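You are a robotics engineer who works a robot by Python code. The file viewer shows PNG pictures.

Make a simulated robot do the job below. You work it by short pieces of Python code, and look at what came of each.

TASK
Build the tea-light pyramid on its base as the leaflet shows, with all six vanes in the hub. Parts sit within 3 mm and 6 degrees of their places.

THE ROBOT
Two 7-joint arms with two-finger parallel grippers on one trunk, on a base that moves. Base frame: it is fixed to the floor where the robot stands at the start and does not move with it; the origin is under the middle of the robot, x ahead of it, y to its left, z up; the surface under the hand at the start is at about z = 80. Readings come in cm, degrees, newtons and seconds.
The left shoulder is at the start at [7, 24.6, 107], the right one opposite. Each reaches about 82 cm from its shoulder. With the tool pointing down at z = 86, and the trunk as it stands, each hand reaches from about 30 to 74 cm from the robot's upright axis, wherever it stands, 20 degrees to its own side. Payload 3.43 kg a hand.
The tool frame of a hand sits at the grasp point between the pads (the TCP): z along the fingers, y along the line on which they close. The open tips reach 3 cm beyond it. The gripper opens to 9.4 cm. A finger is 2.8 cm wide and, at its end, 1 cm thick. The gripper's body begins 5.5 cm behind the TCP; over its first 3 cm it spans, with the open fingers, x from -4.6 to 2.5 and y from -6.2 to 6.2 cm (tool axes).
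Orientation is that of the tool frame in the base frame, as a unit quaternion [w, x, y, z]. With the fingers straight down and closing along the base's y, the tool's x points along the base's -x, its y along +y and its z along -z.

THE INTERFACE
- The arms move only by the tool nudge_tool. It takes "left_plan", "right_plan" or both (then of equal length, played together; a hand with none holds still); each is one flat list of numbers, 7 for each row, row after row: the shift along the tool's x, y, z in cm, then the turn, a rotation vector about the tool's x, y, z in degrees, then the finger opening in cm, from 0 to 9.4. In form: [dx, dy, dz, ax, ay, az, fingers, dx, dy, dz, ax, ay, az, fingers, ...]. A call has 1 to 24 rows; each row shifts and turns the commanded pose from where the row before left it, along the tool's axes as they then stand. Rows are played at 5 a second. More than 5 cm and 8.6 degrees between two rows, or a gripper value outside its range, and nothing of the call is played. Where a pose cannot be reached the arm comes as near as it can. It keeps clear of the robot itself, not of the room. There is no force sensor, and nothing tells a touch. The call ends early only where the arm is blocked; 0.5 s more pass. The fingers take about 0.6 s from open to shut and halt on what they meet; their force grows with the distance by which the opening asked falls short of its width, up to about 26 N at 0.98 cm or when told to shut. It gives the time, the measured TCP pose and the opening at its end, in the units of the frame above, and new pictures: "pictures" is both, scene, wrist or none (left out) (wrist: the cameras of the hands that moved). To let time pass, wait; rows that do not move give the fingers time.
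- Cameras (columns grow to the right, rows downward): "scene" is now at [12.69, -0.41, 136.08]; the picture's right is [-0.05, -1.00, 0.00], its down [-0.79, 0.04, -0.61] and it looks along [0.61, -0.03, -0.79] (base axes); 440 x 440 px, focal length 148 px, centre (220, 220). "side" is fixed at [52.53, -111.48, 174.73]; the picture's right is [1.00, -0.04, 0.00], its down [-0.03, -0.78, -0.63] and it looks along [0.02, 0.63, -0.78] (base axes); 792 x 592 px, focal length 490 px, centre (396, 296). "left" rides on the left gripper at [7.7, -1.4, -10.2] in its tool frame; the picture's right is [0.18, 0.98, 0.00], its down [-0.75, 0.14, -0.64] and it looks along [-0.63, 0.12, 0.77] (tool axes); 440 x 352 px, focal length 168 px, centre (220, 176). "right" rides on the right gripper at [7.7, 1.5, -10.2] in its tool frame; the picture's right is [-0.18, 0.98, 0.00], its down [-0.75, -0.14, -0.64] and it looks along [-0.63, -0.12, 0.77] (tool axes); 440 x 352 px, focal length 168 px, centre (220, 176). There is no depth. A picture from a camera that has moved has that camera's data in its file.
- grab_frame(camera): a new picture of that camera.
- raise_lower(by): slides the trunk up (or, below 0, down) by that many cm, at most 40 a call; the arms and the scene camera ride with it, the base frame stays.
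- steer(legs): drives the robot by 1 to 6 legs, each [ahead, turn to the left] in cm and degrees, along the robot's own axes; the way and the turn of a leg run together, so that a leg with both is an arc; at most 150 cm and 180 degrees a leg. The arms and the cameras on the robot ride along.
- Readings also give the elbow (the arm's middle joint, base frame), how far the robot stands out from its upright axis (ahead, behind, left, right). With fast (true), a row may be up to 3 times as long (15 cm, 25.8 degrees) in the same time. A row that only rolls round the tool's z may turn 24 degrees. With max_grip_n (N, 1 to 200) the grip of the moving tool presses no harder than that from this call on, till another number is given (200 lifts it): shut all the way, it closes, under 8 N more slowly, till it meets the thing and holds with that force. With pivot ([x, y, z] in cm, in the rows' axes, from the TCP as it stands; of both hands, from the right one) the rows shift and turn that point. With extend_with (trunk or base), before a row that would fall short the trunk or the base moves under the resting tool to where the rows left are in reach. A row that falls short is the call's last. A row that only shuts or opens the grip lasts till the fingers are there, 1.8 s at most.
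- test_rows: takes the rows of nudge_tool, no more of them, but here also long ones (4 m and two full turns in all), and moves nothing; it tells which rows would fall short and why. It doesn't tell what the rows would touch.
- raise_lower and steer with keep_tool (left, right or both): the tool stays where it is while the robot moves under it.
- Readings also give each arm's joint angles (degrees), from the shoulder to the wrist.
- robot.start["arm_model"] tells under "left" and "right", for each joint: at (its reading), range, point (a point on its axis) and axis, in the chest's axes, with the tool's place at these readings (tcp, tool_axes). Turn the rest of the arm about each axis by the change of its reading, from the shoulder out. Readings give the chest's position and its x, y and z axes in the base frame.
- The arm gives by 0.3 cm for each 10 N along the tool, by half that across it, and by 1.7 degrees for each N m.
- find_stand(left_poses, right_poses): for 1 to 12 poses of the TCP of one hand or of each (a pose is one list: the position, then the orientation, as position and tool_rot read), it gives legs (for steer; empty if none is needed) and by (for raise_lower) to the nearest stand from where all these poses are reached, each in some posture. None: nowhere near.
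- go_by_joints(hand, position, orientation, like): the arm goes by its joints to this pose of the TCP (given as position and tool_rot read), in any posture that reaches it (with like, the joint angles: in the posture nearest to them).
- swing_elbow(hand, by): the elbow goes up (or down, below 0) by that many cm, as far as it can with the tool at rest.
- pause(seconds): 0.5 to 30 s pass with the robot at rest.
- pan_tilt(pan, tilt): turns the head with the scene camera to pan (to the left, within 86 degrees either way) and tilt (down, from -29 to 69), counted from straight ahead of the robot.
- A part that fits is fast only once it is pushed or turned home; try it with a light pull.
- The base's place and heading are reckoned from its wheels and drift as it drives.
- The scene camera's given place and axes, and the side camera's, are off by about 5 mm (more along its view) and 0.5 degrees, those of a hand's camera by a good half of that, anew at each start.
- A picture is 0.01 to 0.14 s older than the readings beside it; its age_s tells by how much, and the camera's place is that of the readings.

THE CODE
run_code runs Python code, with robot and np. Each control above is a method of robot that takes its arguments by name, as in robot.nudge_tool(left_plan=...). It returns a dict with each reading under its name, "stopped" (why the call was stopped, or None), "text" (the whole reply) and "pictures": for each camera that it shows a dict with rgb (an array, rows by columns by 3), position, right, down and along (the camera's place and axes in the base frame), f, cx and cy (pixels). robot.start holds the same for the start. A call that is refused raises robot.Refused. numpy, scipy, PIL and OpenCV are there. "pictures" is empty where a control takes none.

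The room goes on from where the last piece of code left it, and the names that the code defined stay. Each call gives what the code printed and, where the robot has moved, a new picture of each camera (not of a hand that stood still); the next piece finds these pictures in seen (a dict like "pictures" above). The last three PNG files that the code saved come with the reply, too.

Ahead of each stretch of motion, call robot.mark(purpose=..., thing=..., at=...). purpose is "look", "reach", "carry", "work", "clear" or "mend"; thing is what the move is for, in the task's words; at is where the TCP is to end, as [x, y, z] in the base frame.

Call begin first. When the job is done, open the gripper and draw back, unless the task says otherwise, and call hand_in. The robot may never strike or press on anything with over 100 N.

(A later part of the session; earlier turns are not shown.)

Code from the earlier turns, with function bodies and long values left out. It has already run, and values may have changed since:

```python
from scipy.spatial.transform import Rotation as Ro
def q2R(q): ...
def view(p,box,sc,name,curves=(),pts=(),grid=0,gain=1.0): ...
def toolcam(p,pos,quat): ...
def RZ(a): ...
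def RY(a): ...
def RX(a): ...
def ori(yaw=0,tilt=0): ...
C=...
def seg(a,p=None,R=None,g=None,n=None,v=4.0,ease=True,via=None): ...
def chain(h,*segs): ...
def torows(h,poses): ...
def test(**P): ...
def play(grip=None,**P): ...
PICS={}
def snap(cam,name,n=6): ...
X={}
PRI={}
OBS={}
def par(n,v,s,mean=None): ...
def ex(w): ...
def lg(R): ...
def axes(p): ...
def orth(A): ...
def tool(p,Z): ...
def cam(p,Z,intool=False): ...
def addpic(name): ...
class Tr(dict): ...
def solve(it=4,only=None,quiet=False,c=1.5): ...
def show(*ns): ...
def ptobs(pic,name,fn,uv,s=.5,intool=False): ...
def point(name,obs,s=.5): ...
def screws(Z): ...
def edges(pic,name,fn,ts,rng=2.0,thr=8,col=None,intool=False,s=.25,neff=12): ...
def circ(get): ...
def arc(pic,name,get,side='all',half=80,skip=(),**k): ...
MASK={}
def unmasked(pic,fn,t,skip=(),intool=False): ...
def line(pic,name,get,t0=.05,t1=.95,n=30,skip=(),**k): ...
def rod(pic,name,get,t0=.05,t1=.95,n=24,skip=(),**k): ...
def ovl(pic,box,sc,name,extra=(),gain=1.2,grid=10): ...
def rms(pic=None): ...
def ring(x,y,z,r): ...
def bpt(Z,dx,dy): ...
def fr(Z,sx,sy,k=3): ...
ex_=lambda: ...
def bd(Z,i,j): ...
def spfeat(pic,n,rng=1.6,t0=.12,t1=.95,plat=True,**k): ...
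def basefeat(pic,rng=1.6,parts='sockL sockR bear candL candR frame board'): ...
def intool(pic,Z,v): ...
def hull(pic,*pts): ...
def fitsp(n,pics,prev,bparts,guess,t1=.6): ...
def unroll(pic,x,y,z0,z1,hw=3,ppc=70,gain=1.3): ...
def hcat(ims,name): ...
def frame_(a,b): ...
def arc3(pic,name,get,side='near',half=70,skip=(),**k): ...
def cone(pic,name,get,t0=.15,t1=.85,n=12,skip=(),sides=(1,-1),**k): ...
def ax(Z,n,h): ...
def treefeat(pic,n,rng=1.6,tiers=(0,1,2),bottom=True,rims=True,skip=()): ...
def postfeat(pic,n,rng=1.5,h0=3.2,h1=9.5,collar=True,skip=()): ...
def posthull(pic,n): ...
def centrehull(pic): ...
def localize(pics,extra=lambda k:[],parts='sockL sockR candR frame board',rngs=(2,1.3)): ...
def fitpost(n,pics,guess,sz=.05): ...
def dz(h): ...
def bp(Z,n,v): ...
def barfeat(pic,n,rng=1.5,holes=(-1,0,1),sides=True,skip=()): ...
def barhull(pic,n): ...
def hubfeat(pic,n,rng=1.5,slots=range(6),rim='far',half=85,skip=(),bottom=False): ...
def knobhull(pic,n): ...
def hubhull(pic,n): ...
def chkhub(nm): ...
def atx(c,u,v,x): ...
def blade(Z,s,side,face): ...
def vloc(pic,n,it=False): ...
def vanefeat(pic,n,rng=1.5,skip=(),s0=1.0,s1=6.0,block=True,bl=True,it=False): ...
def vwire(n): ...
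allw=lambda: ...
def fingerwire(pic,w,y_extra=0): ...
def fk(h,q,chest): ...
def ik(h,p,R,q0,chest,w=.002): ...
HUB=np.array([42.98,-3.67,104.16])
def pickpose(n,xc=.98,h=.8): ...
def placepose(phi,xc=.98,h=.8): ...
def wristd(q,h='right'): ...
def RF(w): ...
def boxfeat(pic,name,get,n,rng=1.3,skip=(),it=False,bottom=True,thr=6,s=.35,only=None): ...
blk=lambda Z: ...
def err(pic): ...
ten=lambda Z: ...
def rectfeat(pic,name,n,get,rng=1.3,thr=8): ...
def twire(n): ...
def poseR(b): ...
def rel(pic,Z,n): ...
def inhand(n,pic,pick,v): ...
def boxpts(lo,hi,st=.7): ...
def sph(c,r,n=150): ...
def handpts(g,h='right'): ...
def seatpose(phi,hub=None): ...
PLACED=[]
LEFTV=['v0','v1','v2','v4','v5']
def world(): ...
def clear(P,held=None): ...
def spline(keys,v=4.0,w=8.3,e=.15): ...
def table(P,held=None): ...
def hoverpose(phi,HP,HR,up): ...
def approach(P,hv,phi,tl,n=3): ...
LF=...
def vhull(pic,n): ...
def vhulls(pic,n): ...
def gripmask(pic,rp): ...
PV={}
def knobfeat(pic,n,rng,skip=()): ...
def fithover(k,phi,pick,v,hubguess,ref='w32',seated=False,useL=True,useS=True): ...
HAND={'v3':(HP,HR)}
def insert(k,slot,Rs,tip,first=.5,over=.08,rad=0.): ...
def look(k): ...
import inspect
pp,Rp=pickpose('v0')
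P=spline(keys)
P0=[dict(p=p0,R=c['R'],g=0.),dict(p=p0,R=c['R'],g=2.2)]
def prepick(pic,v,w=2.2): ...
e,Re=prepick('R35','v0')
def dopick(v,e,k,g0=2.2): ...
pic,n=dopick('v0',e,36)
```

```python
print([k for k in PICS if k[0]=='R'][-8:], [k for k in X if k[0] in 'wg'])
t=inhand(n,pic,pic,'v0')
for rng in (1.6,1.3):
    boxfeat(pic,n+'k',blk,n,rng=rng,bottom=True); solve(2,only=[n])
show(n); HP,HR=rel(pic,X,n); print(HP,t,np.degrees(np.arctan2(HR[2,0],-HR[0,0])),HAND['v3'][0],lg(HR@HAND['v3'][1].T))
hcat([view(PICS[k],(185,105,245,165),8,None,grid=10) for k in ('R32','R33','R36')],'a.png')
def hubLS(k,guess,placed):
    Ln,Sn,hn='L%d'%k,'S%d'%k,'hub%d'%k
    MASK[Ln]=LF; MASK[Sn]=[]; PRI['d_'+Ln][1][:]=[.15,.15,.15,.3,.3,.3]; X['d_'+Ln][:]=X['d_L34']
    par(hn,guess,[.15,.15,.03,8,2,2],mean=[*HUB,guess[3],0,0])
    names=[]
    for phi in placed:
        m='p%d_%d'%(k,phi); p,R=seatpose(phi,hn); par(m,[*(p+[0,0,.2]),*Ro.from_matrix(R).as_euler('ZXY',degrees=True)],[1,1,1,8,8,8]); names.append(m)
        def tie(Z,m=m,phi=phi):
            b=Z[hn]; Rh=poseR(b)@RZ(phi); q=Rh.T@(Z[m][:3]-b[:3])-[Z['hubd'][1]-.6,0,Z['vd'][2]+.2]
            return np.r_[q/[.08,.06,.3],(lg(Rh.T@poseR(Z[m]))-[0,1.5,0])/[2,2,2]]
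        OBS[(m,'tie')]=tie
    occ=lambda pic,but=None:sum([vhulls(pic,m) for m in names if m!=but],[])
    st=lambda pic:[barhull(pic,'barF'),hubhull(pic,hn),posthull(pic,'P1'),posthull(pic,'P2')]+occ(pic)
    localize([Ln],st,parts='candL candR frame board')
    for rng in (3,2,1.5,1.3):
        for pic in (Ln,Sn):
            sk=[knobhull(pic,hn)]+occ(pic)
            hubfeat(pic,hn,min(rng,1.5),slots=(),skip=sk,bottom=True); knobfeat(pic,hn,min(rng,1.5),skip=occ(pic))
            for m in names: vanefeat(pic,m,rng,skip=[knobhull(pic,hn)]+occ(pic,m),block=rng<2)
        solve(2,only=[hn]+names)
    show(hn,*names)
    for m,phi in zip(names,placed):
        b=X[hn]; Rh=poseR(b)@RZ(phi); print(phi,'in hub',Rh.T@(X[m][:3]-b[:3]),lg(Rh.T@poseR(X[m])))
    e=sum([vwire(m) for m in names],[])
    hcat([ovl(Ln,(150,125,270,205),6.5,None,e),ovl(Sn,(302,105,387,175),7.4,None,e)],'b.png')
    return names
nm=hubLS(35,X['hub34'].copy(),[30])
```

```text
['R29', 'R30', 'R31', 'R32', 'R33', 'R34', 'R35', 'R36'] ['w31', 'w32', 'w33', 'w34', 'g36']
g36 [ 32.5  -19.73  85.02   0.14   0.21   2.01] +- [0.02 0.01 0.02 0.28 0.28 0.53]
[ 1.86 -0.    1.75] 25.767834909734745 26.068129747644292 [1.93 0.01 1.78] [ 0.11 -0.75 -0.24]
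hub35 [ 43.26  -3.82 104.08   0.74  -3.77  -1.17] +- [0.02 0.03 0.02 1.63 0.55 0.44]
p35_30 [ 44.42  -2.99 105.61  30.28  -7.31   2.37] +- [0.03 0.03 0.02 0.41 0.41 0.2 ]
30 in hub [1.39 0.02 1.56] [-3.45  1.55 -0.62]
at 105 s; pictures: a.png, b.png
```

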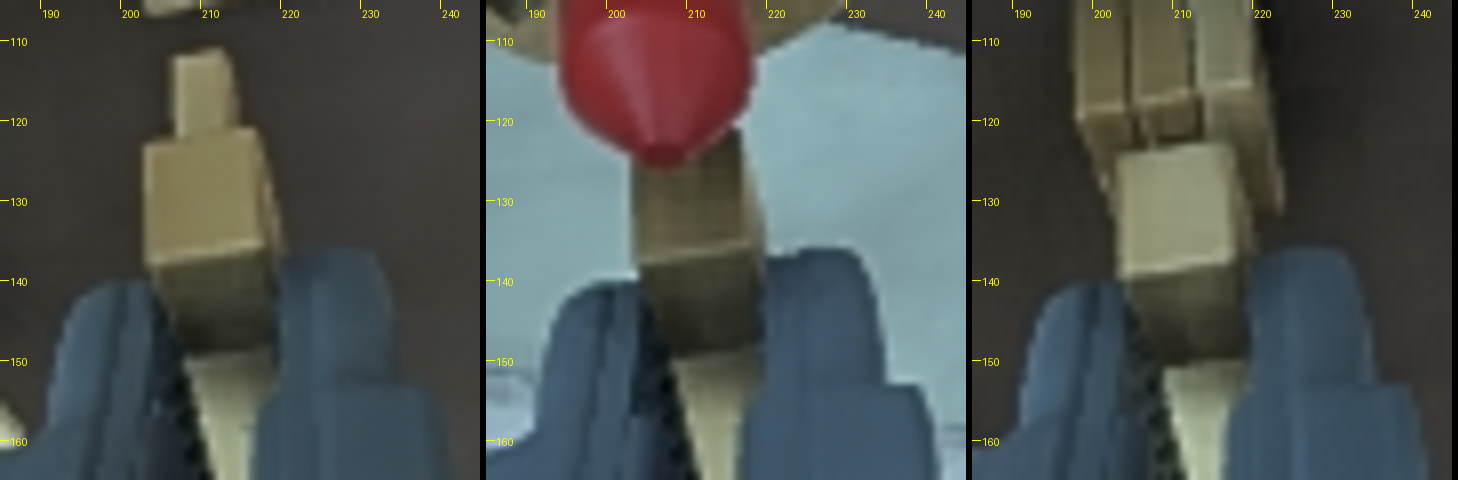

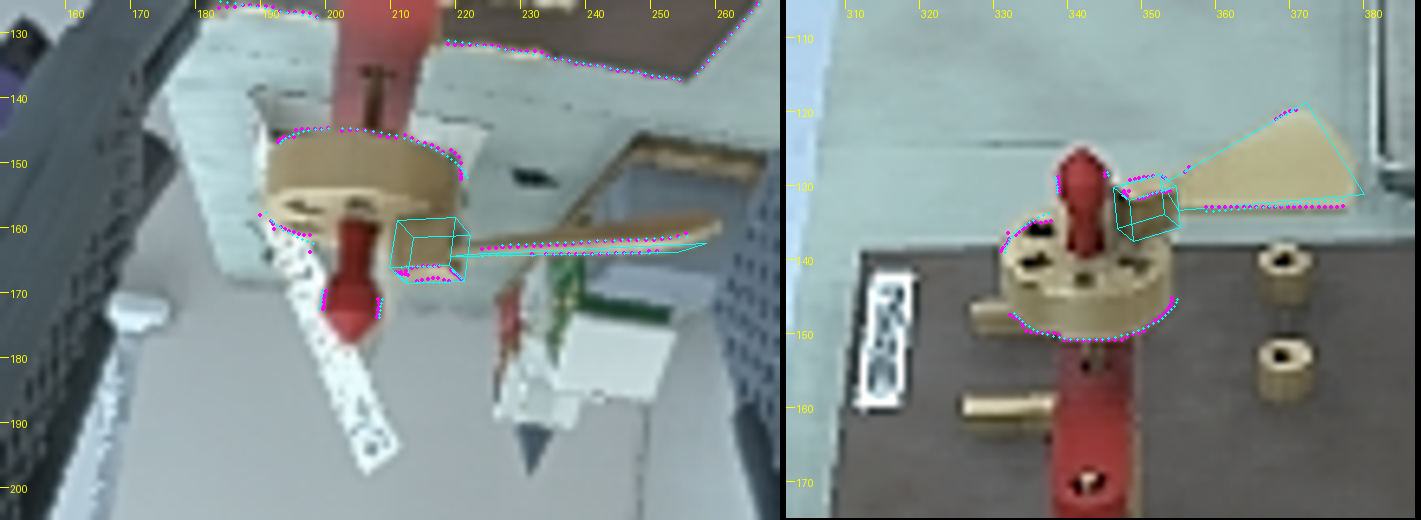

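```python
HAND['v0']=(HP,HR); LEFTV.remove('v0')
c=C['right']; p0=c['p']; phi=210.5
hv,tl=hoverpose(phi,HP,HR,1.45+.7); print(hv,tl)
top=hv+RZ(phi)@[.5,0,2.0]
keys=[[*p0,0,24,0],[*(p0+[0.05,0,2.3]),0,24,0],[37.5,-20,94,3,24,0],[42.5,-21,103,28,24,0],[45,-19,112,85,24,0],[44,-12,114.5,150,25,0],[*(top+[.3,-1,1.3]),200,tl,0],[*top,phi,tl,0]]
P=approach(spline(keys),hv,phi,tl); table(P,(HP,HR)); print(len(P))
test(right=P[:24])
```

```text
[ 41.08  -4.81 110.15] 26.068129747644292
[[ 33.3 -19.7  87.8   0.   28.    3.    1. ]
 [ 33.3 -19.7  88.9   0.   27.2   3.7   1.8]
 [ 33.7 -19.7  90.7   0.2  26.2   4.5   2.5]
 [ 35.6 -19.8  92.4   1.3  26.5   5.3   3.5]
 [ 37.9 -20.1  94.5   3.7  27.1   5.1   5.4]
 [ 39.6 -20.4  97.1   8.5  27.4   5.1   6.9]
 [ 40.8 -20.7  99.3  14.7  27.8   5.9   6.2]
 [ 41.8 -20.9 101.3  21.4  28.5   6.    5.9]
 [ 42.5 -21.  103.1  28.4  29.2   6.3   5.6]
 [ 43.1 -20.9 104.8  35.7  30.    6.7   5.5]
 [ 43.6 -20.8 106.3  43.1  31.    7.1   5.7]
 [ 44.  -20.6 107.7  50.7  32.2   7.8   6.2]
 [ 44.4 -20.3 109.   58.3  33.4   8.5   6.9]
 [ 44.7 -19.9 110.1  66.   34.7   9.3   6.8]
 [ 44.9 -19.6 111.   73.9  35.9  10.    6.8]
 [ 45.  -19.2 111.8  81.8  37.1  10.6   6.8]
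 [ 45.  -18.7 112.3  89.8  38.2  11.    6.4]
 [ 44.9 -18.1 112.8  97.8  39.3  11.2   5.8]
 [ 44.9 -17.3 113.2 105.7  40.3  10.7   5.2]
 [ 44.8 -16.4 113.6 113.6  41.3  10.2   4.5]
 [ 44.6 -15.5 113.9 121.5  42.2   9.5   4.2]
 [ 44.5 -14.5 114.2 129.3  43.1   8.7   4.2]
 [ 44.3 -13.5 114.4 137.2  44.    8.1   4.4]
 [ 44.1 -12.6 114.5 145.1  44.8   7.5   5. ]
 [ 43.9 -11.7 114.5 153.   45.5   7.    5.5]
 [ 43.5 -10.7 114.5 160.8  46.    6.3   5.9]
 [ 43.   -9.8 114.4 168.6  46.4   5.4   5.4]
 [ 42.4  -8.8 114.2 176.4  46.6   4.6   4.5]
 [ 41.9  -7.8 114.  184.2  46.8   4.    3.5]
 [ 41.3  -6.9 113.8 192.   47.    3.7   2.6]
 [ 41.   -6.2 113.5 198.7  47.2   3.6   2.1]
 [ 40.8  -5.7 113.1 203.9  47.3   3.4   1.6]
 [ 40.7  -5.3 112.6 207.6  47.4   3.    1.3]
 [ 40.7  -5.1 112.3 209.8  47.4   2.8   1.2]
 [ 40.6  -5.1 112.2 210.5  47.4   2.8   1.1]
 [ 40.8  -5.  111.5 210.5  47.5   2.2   1. ]
 [ 40.9  -4.9 110.8 210.5  47.7   1.7   0.6]
 [ 41.1  -4.8 110.2 210.5  47.8   1.3   0.4]]
38
every row is in reach
at 105 s; pictures: scene, side
```

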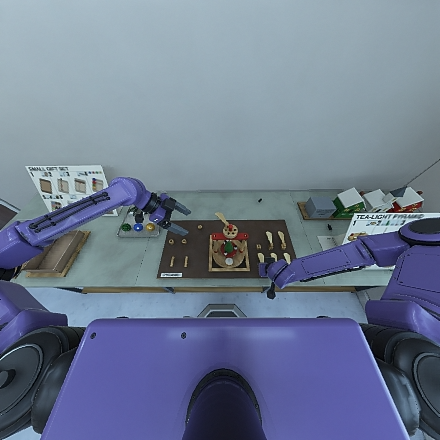

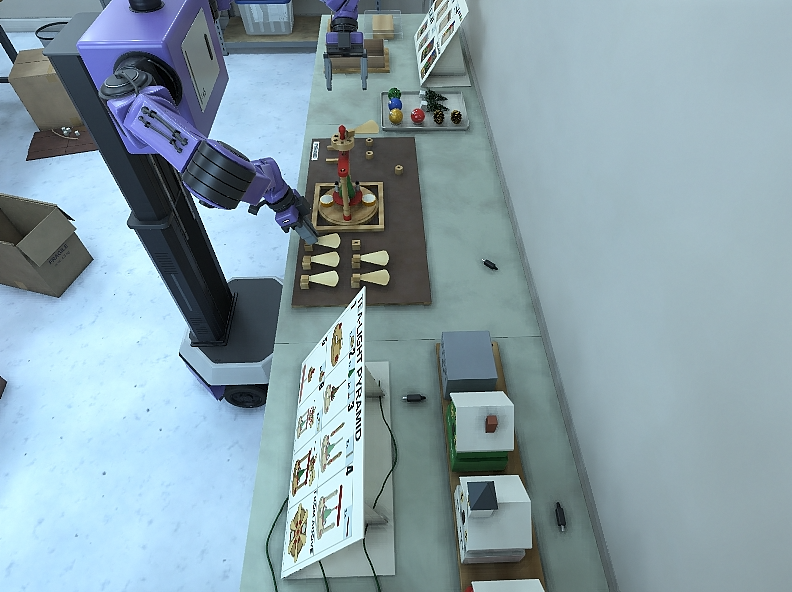

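```python
def sub(P,n=24):
    idx=sorted(set(np.round(np.linspace(0,len(P)-1,min(n,len(P)))).astype(int))); return [P[i] for i in idx]
test(right=sub(P+[dict(P[-1],p=hv-[0,0,2.4])]))
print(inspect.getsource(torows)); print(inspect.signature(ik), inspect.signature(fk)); print([ (j['at'],j['range']) for j in robot.start['arm_model']['right']['joints']] if 'joints' in robot.start['arm_model']['right'] else robot.start['arm_model']['right'])
```

```text
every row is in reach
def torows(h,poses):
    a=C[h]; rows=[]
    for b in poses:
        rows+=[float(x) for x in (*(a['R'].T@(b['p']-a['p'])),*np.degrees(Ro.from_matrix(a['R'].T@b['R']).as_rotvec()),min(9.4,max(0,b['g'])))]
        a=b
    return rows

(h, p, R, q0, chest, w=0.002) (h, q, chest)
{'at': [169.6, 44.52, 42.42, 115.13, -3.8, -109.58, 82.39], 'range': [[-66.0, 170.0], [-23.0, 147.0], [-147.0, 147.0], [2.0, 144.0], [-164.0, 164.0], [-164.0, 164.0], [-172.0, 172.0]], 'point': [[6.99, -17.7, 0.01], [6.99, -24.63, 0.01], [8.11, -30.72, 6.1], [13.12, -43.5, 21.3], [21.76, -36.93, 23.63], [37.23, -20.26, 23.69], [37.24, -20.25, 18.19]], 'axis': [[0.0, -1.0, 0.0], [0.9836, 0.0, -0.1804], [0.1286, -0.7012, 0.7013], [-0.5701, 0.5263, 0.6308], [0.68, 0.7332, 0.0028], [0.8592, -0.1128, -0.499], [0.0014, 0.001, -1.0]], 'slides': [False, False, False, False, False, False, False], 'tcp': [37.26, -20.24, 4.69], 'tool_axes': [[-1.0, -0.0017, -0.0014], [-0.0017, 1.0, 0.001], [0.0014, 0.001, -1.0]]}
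at 105 s; pictures: scene, side
```

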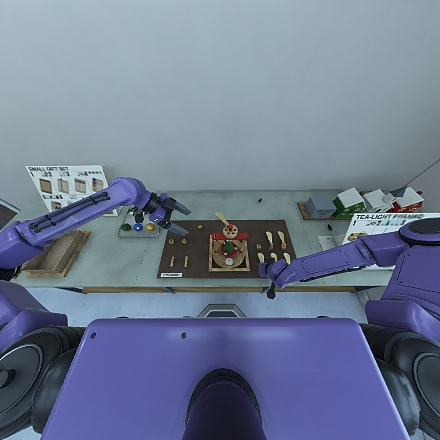

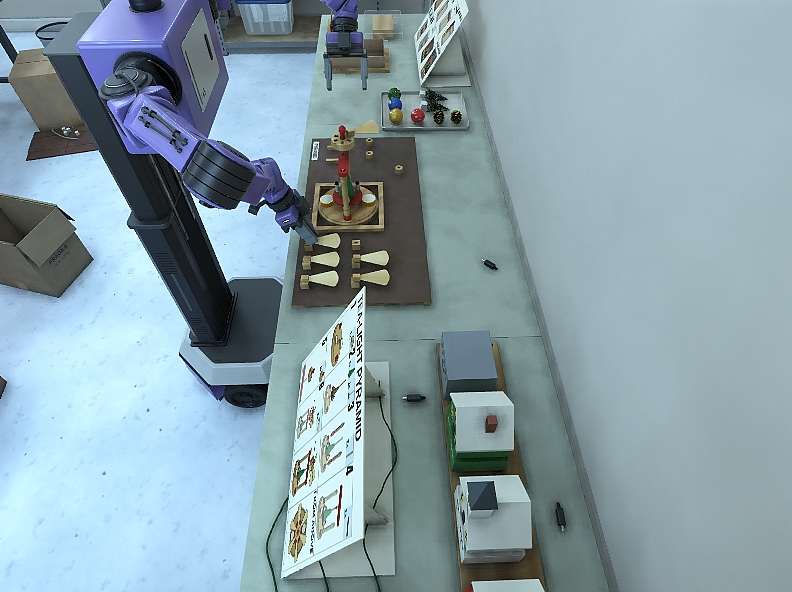

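```python
robot.mark(purpose="carry",thing="vane",at=[float(x) for x in hv-[0,0,2.1]])
r=play(right=P)
look(37)
PV[30]='p35_30'
g=np.r_[43.08,-3.70,104.08,.7,-1,1.5]
slot,Rs,tip=fithover(37,210,'R36','v0',g)
```

```text
right cmd [ 41.08  -4.81 110.15] read-cmd [-0.06 -0.    0.11] rot err [-0.16 -0.26 -0.11] w 1.11 q [107.5, 17.7, 73.2, 92.0, -14.7, -122.4, -98.2] elbow [34.52, -30.56, 133.14] chest [0.0, 0.05, 125.36] t 113.8
hub37 [ 43.09  -3.63 104.13   0.55  -0.67   1.2 ] +- [0.01 0.02 0.02 0.25 0.19 0.28]
w37 [  41.86   -4.42  107.86 -149.86    0.62    0.41] +- [0.02 0.02 0.02 0.29 0.3  0.45]
d_R37 [ 0.02 -0.02  0.11 -0.57 -0.15 -0.43] +- [0.02 0.02 0.02 0.1  0.11 0.07]
tenon tip - slot (radial, tangential, up): [0.14 0.09 0.89]  turn of vane against slot (roll,pitch,yaw): [ 0.64  1.79 -0.41]
at 114 s; pictures: scene, right, side, a.png, b.png
```

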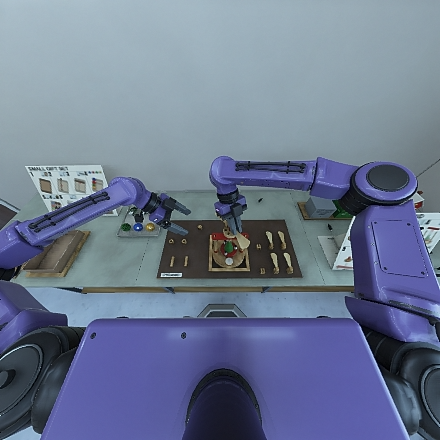

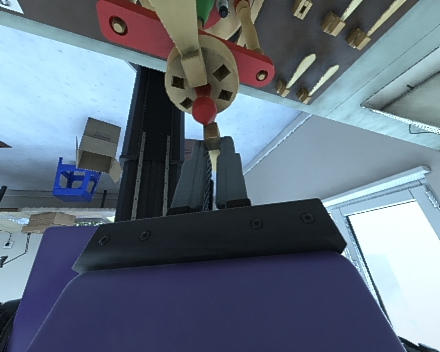

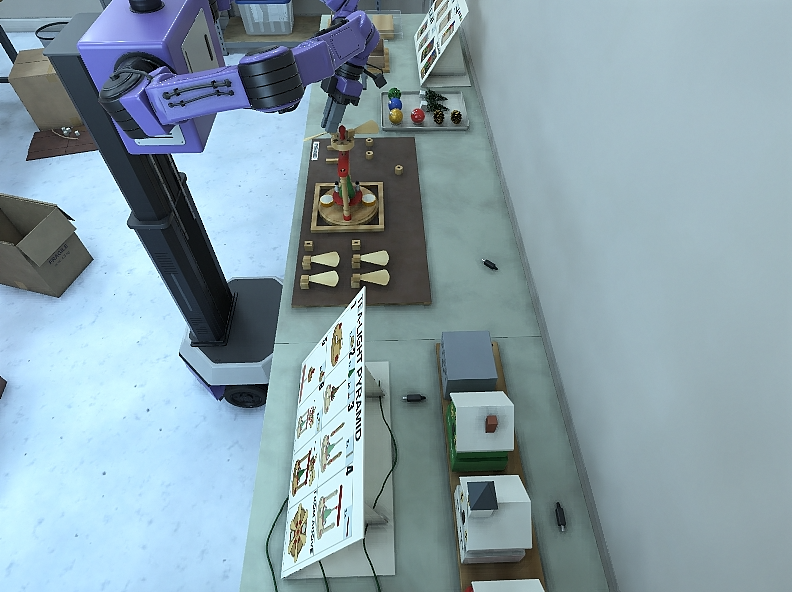

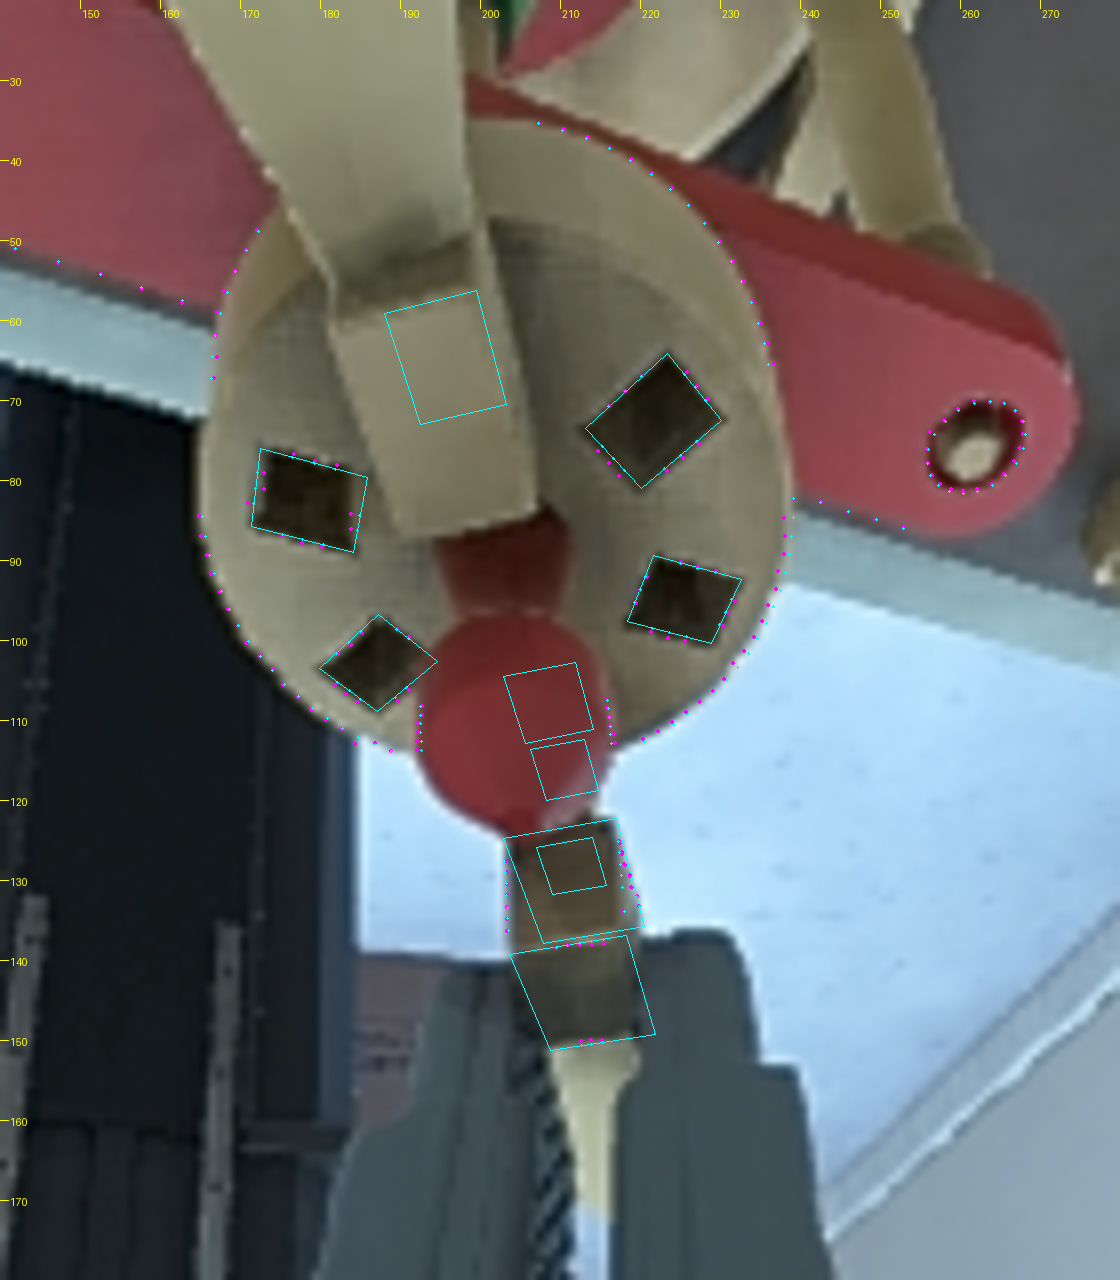

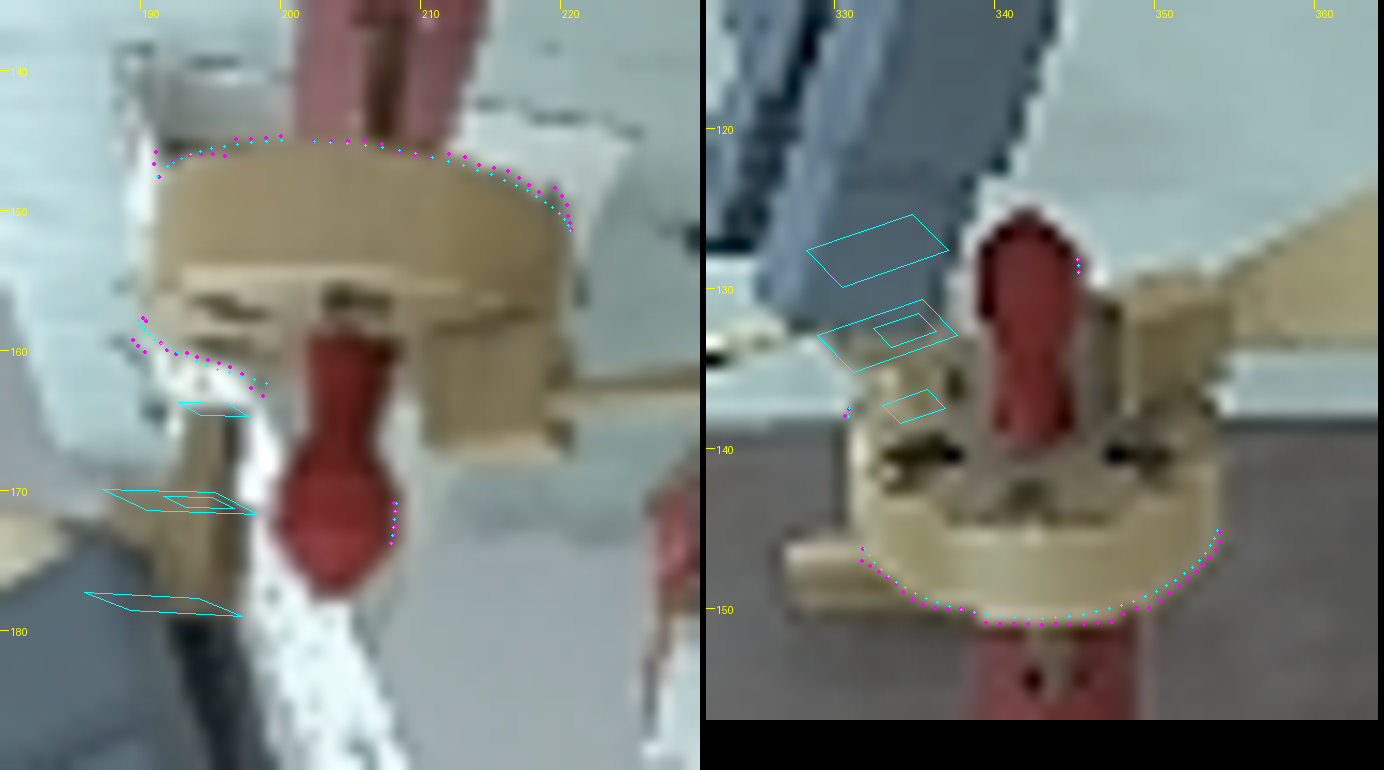

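```python
full=insert(37,slot,Rs,tip,first=.5,over=.06,rad=.02)
look(38)
g=X['hub37'].copy(); g[4:]=[.5,-1]
slot,Rs,tip=fithover(38,210,'R36','v0',g,seated=True)
```

```text
right cmd [ 41.21  -4.67 108.77] read-cmd [-0.03 -0.03  0.06] rot err [ 0.18 -0.08  0.04] w 1.11 q [105.6, 17.0, 72.7, 90.9, -15.8, -122.0, -99.7] elbow [34.8, -30.58, 132.25] chest [-0.02, 0.04, 125.36] t 115.3
after entry [-0.02 -0.04  0.08]
right cmd [ 41.19  -4.68 107.87] read-cmd [-0.02 -0.18  0.12] rot err [ 0.21 -0.19  0.05] w 1.11 q [104.7, 16.9, 72.6, 90.9, -17.2, -121.1, -100.1] elbow [34.68, -30.38, 131.79] chest [-0.03, 0.04, 125.37] t 116.4
seated [-0.   -0.1   0.24]
hub38 [ 43.04  -3.62 104.14   0.42  -0.71  -0.6 ] +- [0.02 0.02 0.02 0.28 0.19 0.29]
w38 [  41.91   -4.3   105.73 -149.25   -0.14   -0.92] +- [0.03 0.02 0.03 0.31 0.32 0.51]
d_R38 [-0.01 -0.04  0.28 -0.2  -0.05 -0.3 ] +- [0.02 0.02 0.02 0.1  0.11 0.08]
tenon tip - slot (radial, tangential, up): [ 0.05 -0.01 -1.18]  turn of vane against slot (roll,pitch,yaw): [-1.05 -1.08  0.34]
at 116 s; pictures: scene, right, side, a.png, b.png
```

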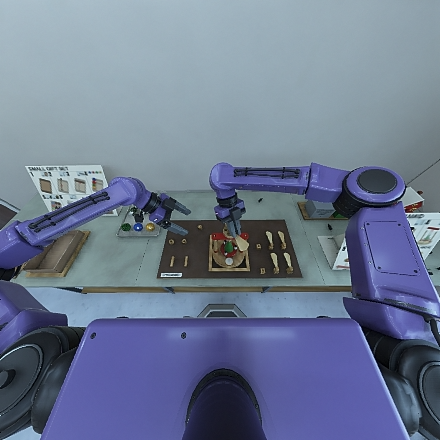

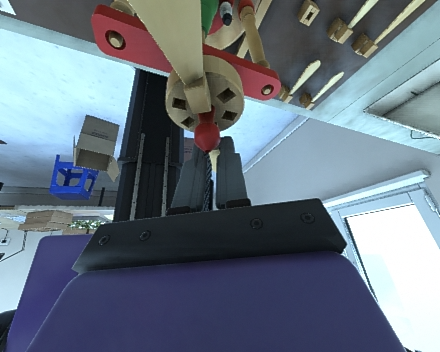

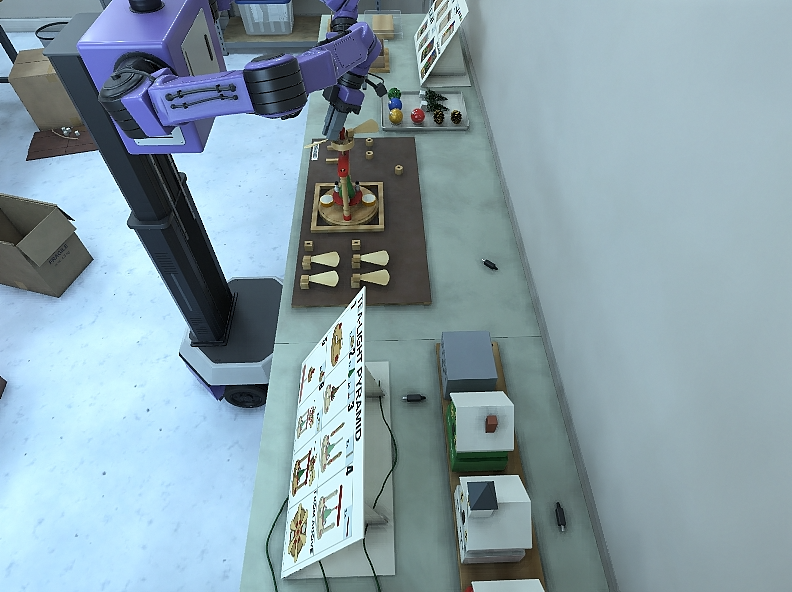

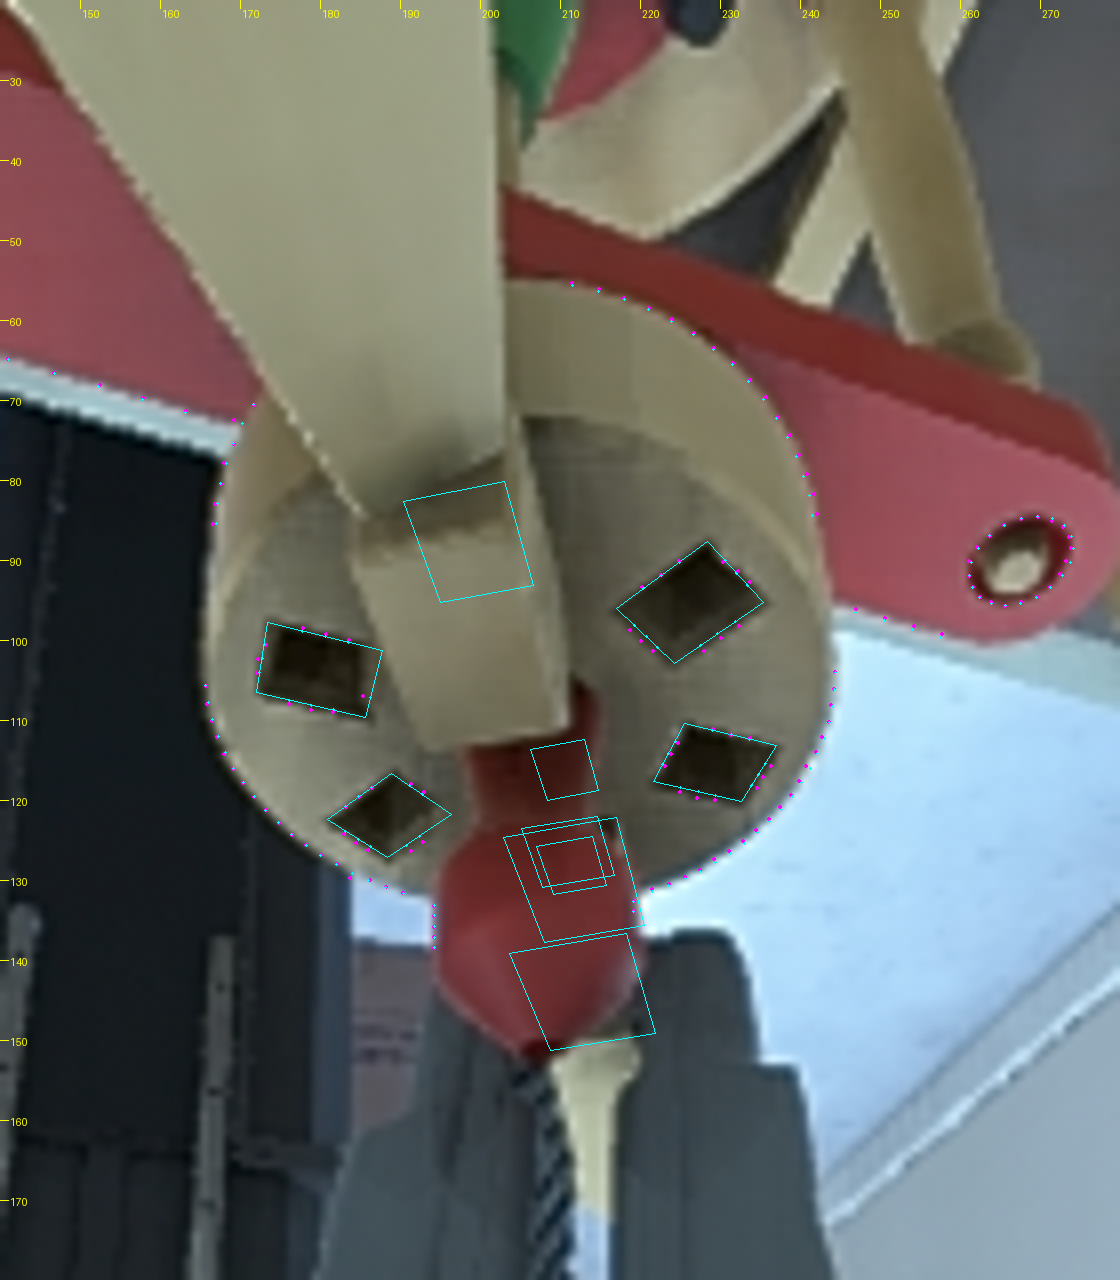

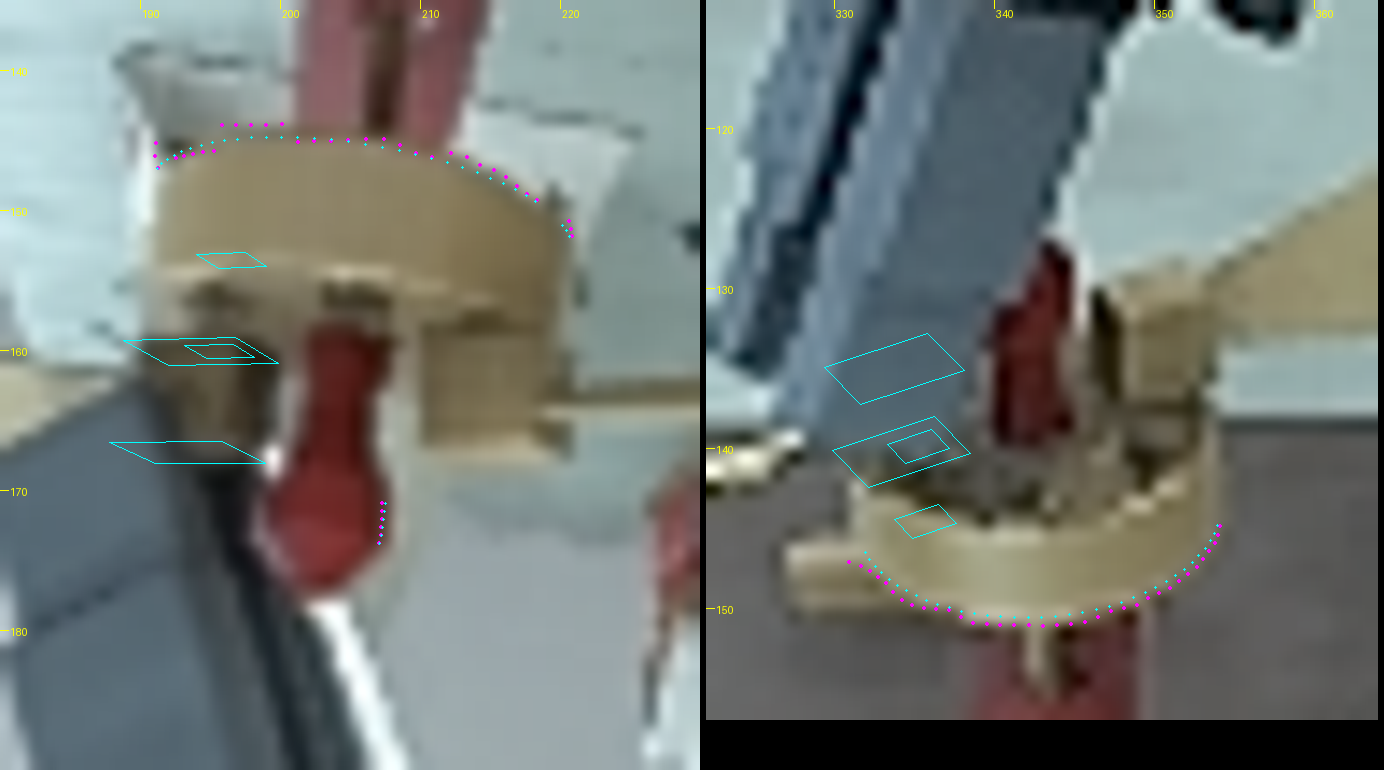

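```python
PLACED.append(210); PV[210]='w38'
def ytl(R):
    return np.degrees(np.arctan2(-R[0,1],R[1,1])), np.degrees(np.arctan2(-R[2,0],-R[2,2]))
c=C['right']; y,tl=ytl(c['R']); y=y%360; print(y,tl)
v='v4'; pp,Rp=pickpose(v); y0=X[v][3]
p0=c['p']+[0,0,.2]
keys=[[*p0,y,tl,2.0],[*(p0+RZ(210)@[.25,0,2.6]),y,tl,2.0],[41.3,-7,112.5,197,tl,2.0],[44,-13,112.5,150,25,2.2],[46,-21,107,85,24,2.2],[46.3,-25.5,98,25,24,2.2],[*(pp+[0,0,4.6]),y0+2,24,2.2],[*(pp+[0,0,2.8]),y0,24,2.2]]
P=spline(keys); table(P); print(len(P))
P0=[dict(p=p0,R=c['R'],g=0.),dict(p=p0,R=c['R'],g=2.0)]
test(right=P0+sub(P,22))
```

```text
210.85470420853872 27.13957781940978
[[ 41.1  -4.7 108.5 210.9  48.2   0.4  99. ]
 [ 41.   -4.7 109.7 210.9  48.1   0.4  99. ]
 [ 41.   -5.1 111.4 209.6  47.9   1.6  99. ]
 [ 41.1  -5.9 112.1 204.2  47.7   2.4  99. ]
 [ 41.3  -7.  112.5 197.1  47.3   2.8  99. ]
 [ 41.6  -8.1 112.5 189.1  46.9   3.   99. ]
 [ 42.1  -9.1 112.5 181.2  46.5   3.3  99. ]
 [ 42.6 -10.1 112.5 173.3  46.1   3.8  99. ]
 [ 43.1 -11.1 112.5 165.3  45.8   4.6  99. ]
 [ 43.6 -12.1 112.5 157.4  45.3   5.4  99. ]
 [ 44.  -13.1 112.5 149.4  44.8   6.1  99. ]
 [ 44.3 -14.1 112.3 141.4  44.1   6.8  99. ]
 [ 44.7 -15.1 112.  133.5  43.4   7.5  99. ]
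 [ 45.  -16.2 111.4 125.6  42.7   8.   99. ]
 [ 45.3 -17.2 110.7 117.8  42.    8.6  99. ]
 [ 45.5 -18.2 109.8 110.   41.2   8.8  99. ]
 [ 45.7 -19.2 109.  102.2  40.4   8.6  99. ]
 [ 45.9 -20.1 108.1  94.3  39.6   8.4  99. ]
 [ 46.  -20.9 107.2  86.4  38.7   8.3  99. ]
 [ 46.1 -21.6 106.3  78.5  37.8   8.1  99. ]
 [ 46.1 -22.3 105.3  70.6  37.    8.1  99. ]
 [ 46.2 -23.  104.3  62.7  36.2   8.3  99. ]
 [ 46.2 -23.6 103.2  54.9  35.5   8.6  99. ]
 [ 46.3 -24.2 102.   47.1  34.9   9.   99. ]
 [ 46.3 -24.8 100.7  39.3  34.5   9.4  99. ]
 [ 46.3 -25.2  99.3  31.6  34.2   9.8  99. ]
 [ 46.3 -25.5  97.8  23.9  34.1   9.5  99. ]
 [ 46.2 -25.8  96.3  16.3  34.1   8.   99. ]
 [ 46.1 -26.1  94.7   9.6  34.3   6.4  99. ]
 [ 46.  -26.2  93.1   4.7  34.8   4.8  99. ]
 [ 46.  -26.2  91.6   1.9  35.4   3.4  99. ]
 [ 46.  -26.2  90.6   0.7  35.9   2.3  99. ]
 [ 46.  -26.2  90.2   0.4  36.1   2.   99. ]]
33
every row is in reach
at 116 s; pictures: scene, side
```

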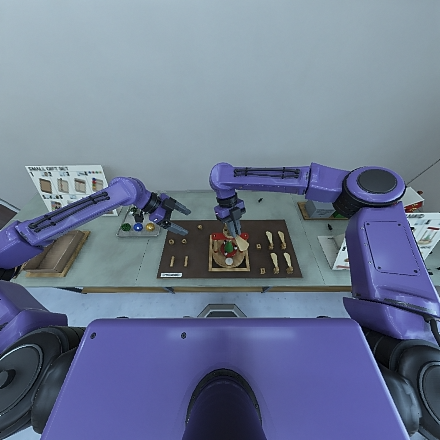

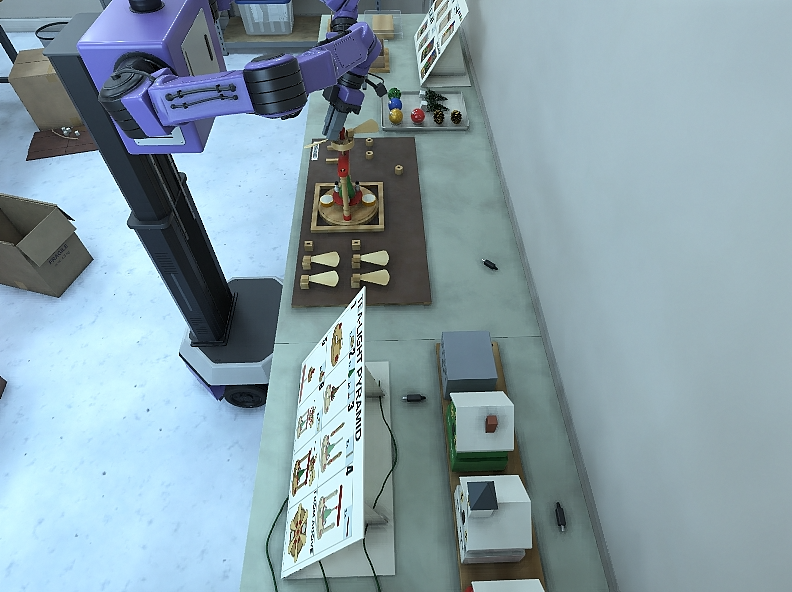

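```python
def leave(P0,P,pp,k=None,n0=None):
    n0=n0 or max(3,len(P)-24)
    robot.mark(purpose="clear",thing="vane",at=[float(x) for x in P[n0-1]['p']])
    r=play(right=P0+P[:n0])
    if r['stopped']: return r
    robot.mark(purpose="reach",thing="vane",at=[float(x) for x in pp])
    r=play(right=P[n0:]); return r
r=leave(P0,P,pp)
look(39)
e,Re=prepick('R39','v4')
ovl('R39',(110,50,290,190),6,'a.png',vwire('v4'))
hcat([view(PICS['L39'],(150,115,270,205),6,None,grid=10),view(PICS['S39'],(295,105,395,180),7.2,None,grid=10)],'b.png')
```

```text
right cmd [ 43.15 -11.11 112.5 ] read-cmd [-0.02 -0.06  0.16] rot err [ 0.18 -0.08 -0.01] w 2.15 q [114.2, 35.8, 67.0, 97.7, -13.1, -107.4, -77.3] elbow [30.42, -39.31, 134.65] chest [-0.03, 0.11, 125.63] t 119.6
right cmd [ 46.  -26.2  90.2] read-cmd [ 0.01 -0.2  -0.06] rot err [ 0.35 -0.12  0.16] w 2.15 q [107.9, 58.6, 36.6, 121.1, -119.4, -52.4, 95.9] elbow [23.49, -48.24, 128.2] chest [0.03, 0.14, 125.32] t 124.7
d_R39 [ 0.16 -0.09 -0.05  0.03  0.02  0.11] +- [0.01 0.01 0.01 0.04 0.06 0.06]
v4 [ 45.03 -26.22  84.96   0.56  -0.02   0.91] +- [0.01 0.01 0.01 0.1  0.14 0.14]
corner error [ 0.16 -0.11 -0.07] [ 0.27 -0.08  0.23]
at 125 s; pictures: scene, right, side, a.png, b.png
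```

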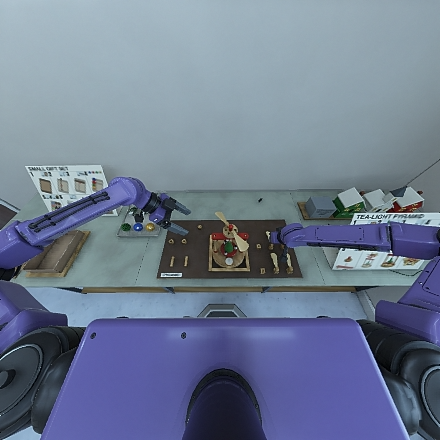

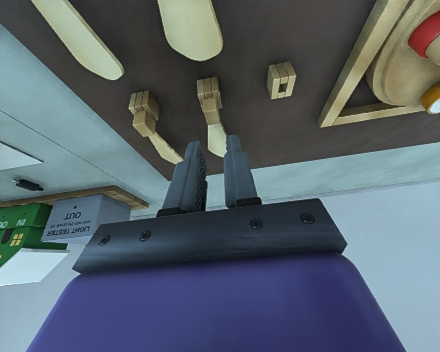

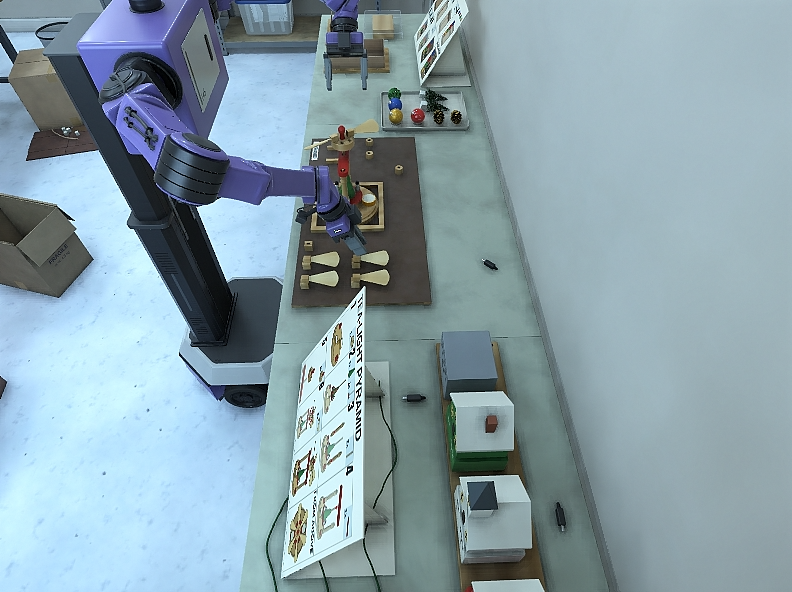

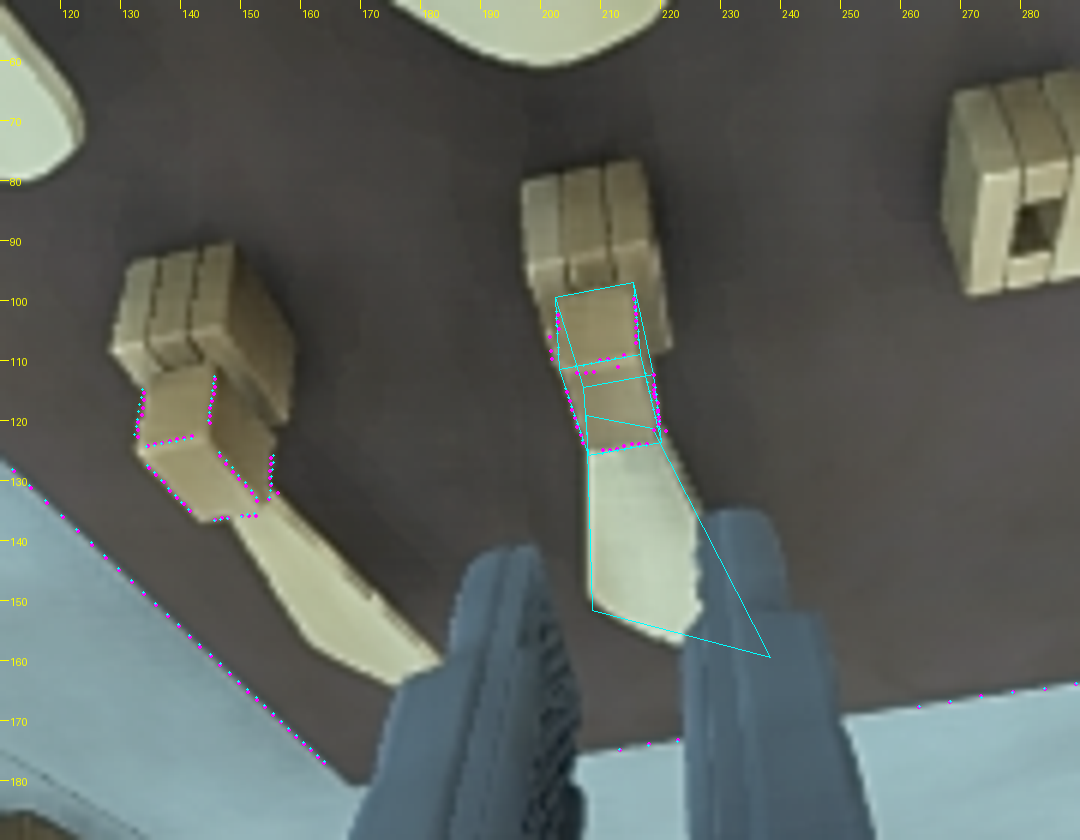

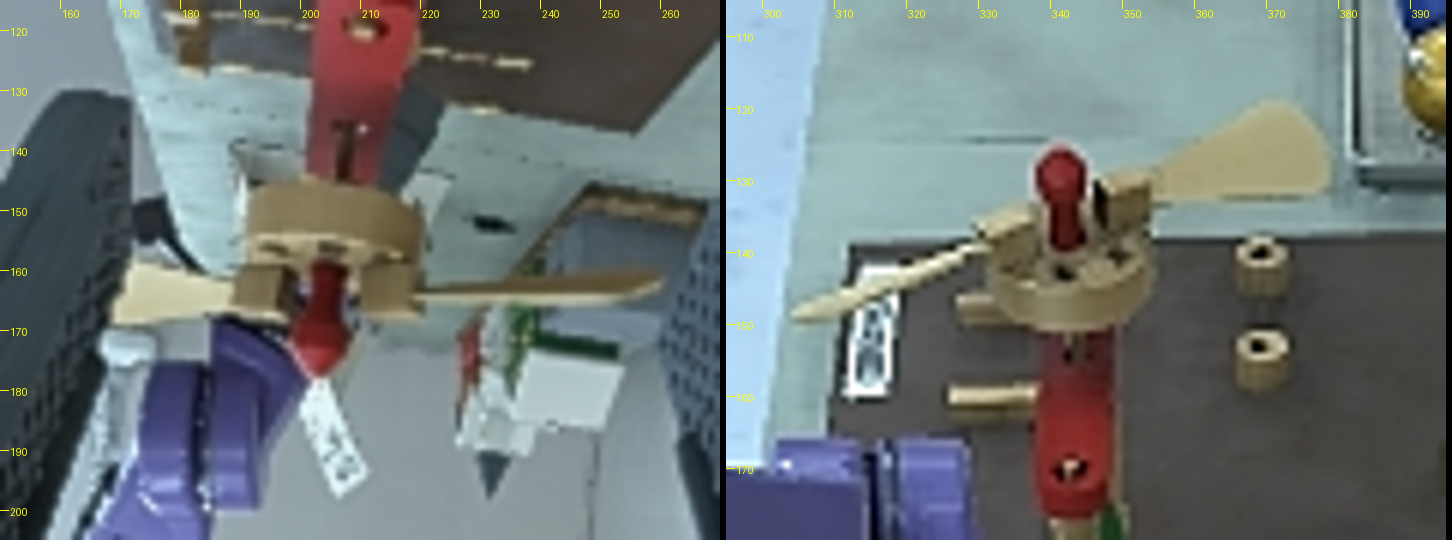

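```python
def dopick(v,e,k,g0=2.2):
    pp,Rp=pickpose(v); pp=pp-e
    robot.mark(purpose="reach",thing="vane",at=[float(x) for x in pp])
    P=chain('right',dict(p=pp,R=Rp,g=g0,n=3))
    r=play(grip=18,right=P+[dict(P[-1],g=0.)])
    print('dz',dz('right'))
    pic='R%d'%k; snap('right',pic,10); addpic(pic)
    MASK[pic]=RF(1.1); PRI['d_'+pic][1][:]=[.15,.15,.15,.4,.4,.4]
    solve(2,only=['d_'+pic])
    for rng in (2,1.3):
        sv=MASK[pic]; MASK[pic]=sv+centrehull(pic); basefeat(pic,rng,'candR frame board'); MASK[pic]=sv
        for n in LEFTV:
            if n!=v and abs(X[n][0]-X[v][0])<3: boxfeat(pic,n+'k',blk,n,rng=rng,bottom=False)
        solve(2,only=['d_'+pic])
    n='g%d'%k; par(n,X[v].copy(),[.1,.1,.04,2,2,2]); t=inhand(n,pic,pic,v); solve(2,only=[n])
    for rng in (1.6,1.3):
        boxfeat(pic,n+'k',blk,n,rng=rng,bottom=True); solve(2,only=[n])
    show('d_'+pic,v,n); print('corner err',err(pic)[0]); HP,HR=rel(pic,X,n); print('rel stand',rel(pic,X,v)[0],'rel seen',HP,t,np.degrees(np.arctan2(HR[2,0],-HR[0,0])))
    HAND[v]=(HP,HR); LEFTV.remove(v)
    hcat([ovl(pic,(185,105,245,165),8,None,vwire(n))]+[view(PICS[q],(185,105,245,165),8,None,grid=10) for q in (pic,'R36')],'a.png')
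    return HP,HR
HP,HR=dopick('v4',e,40)
nm=hubLS(39,np.r_[43.05,-3.68,104.1,.5,0,0],[30,210])
```

```text
right cmd [ 45.86 -26.1   87.44] read-cmd [ 0.09 -0.14 -0.1 ] rot err [ 0.35 -0.24 -0.01] w 1.14 q [102.7, 56.3, 37.2, 118.1, -124.9, -50.1, 99.6] elbow [24.86, -47.84, 127.2] chest [0.05, 0.15, 125.32] t 126.5
dz [ 0.06 -0.21 -0.01]
d_R40 [ 0.16 -0.06 -0.06  0.11 -0.04  0.02] +- [0.01 0.01 0.01 0.04 0.06 0.07]
v4 [ 45.03 -26.22  84.96   0.56  -0.02   0.91] +- [0.01 0.01 0.01 0.1  0.14 0.14]
g40 [ 45.05 -26.21  84.98   0.63   0.36   1.88] +- [0.02 0.01 0.02 0.29 0.28 0.53]
corner err [ 0.16 -0.08 -0.08]
rel stand [ 1.88 -0.03  1.78] rel seen [ 1.86 -0.02  1.78] 25.052044613334875 26.030720370331817
hub39 [ 43.11  -3.84 104.11   0.2   -2.24  -1.11] +- [0.03 0.05 0.02 1.12 0.94 0.82]
p39_30 [ 44.28  -3.07 105.72  28.9   -7.97   0.54] +- [0.03 0.04 0.02 0.47 0.4  0.21]
p39_210 [  41.89   -4.57  105.81 -151.02   -0.1     2.23] +- [0.03 0.03 0.02 0.5  0.59 0.29]
30 in hub [1.4  0.01 1.62] [-5.46  0.5  -1.36]
210 in hub [1.43 0.08 1.7 ] [-2.58  2.36 -1.29]
at 127 s; pictures: scene, right, side, a.png, b.png
```

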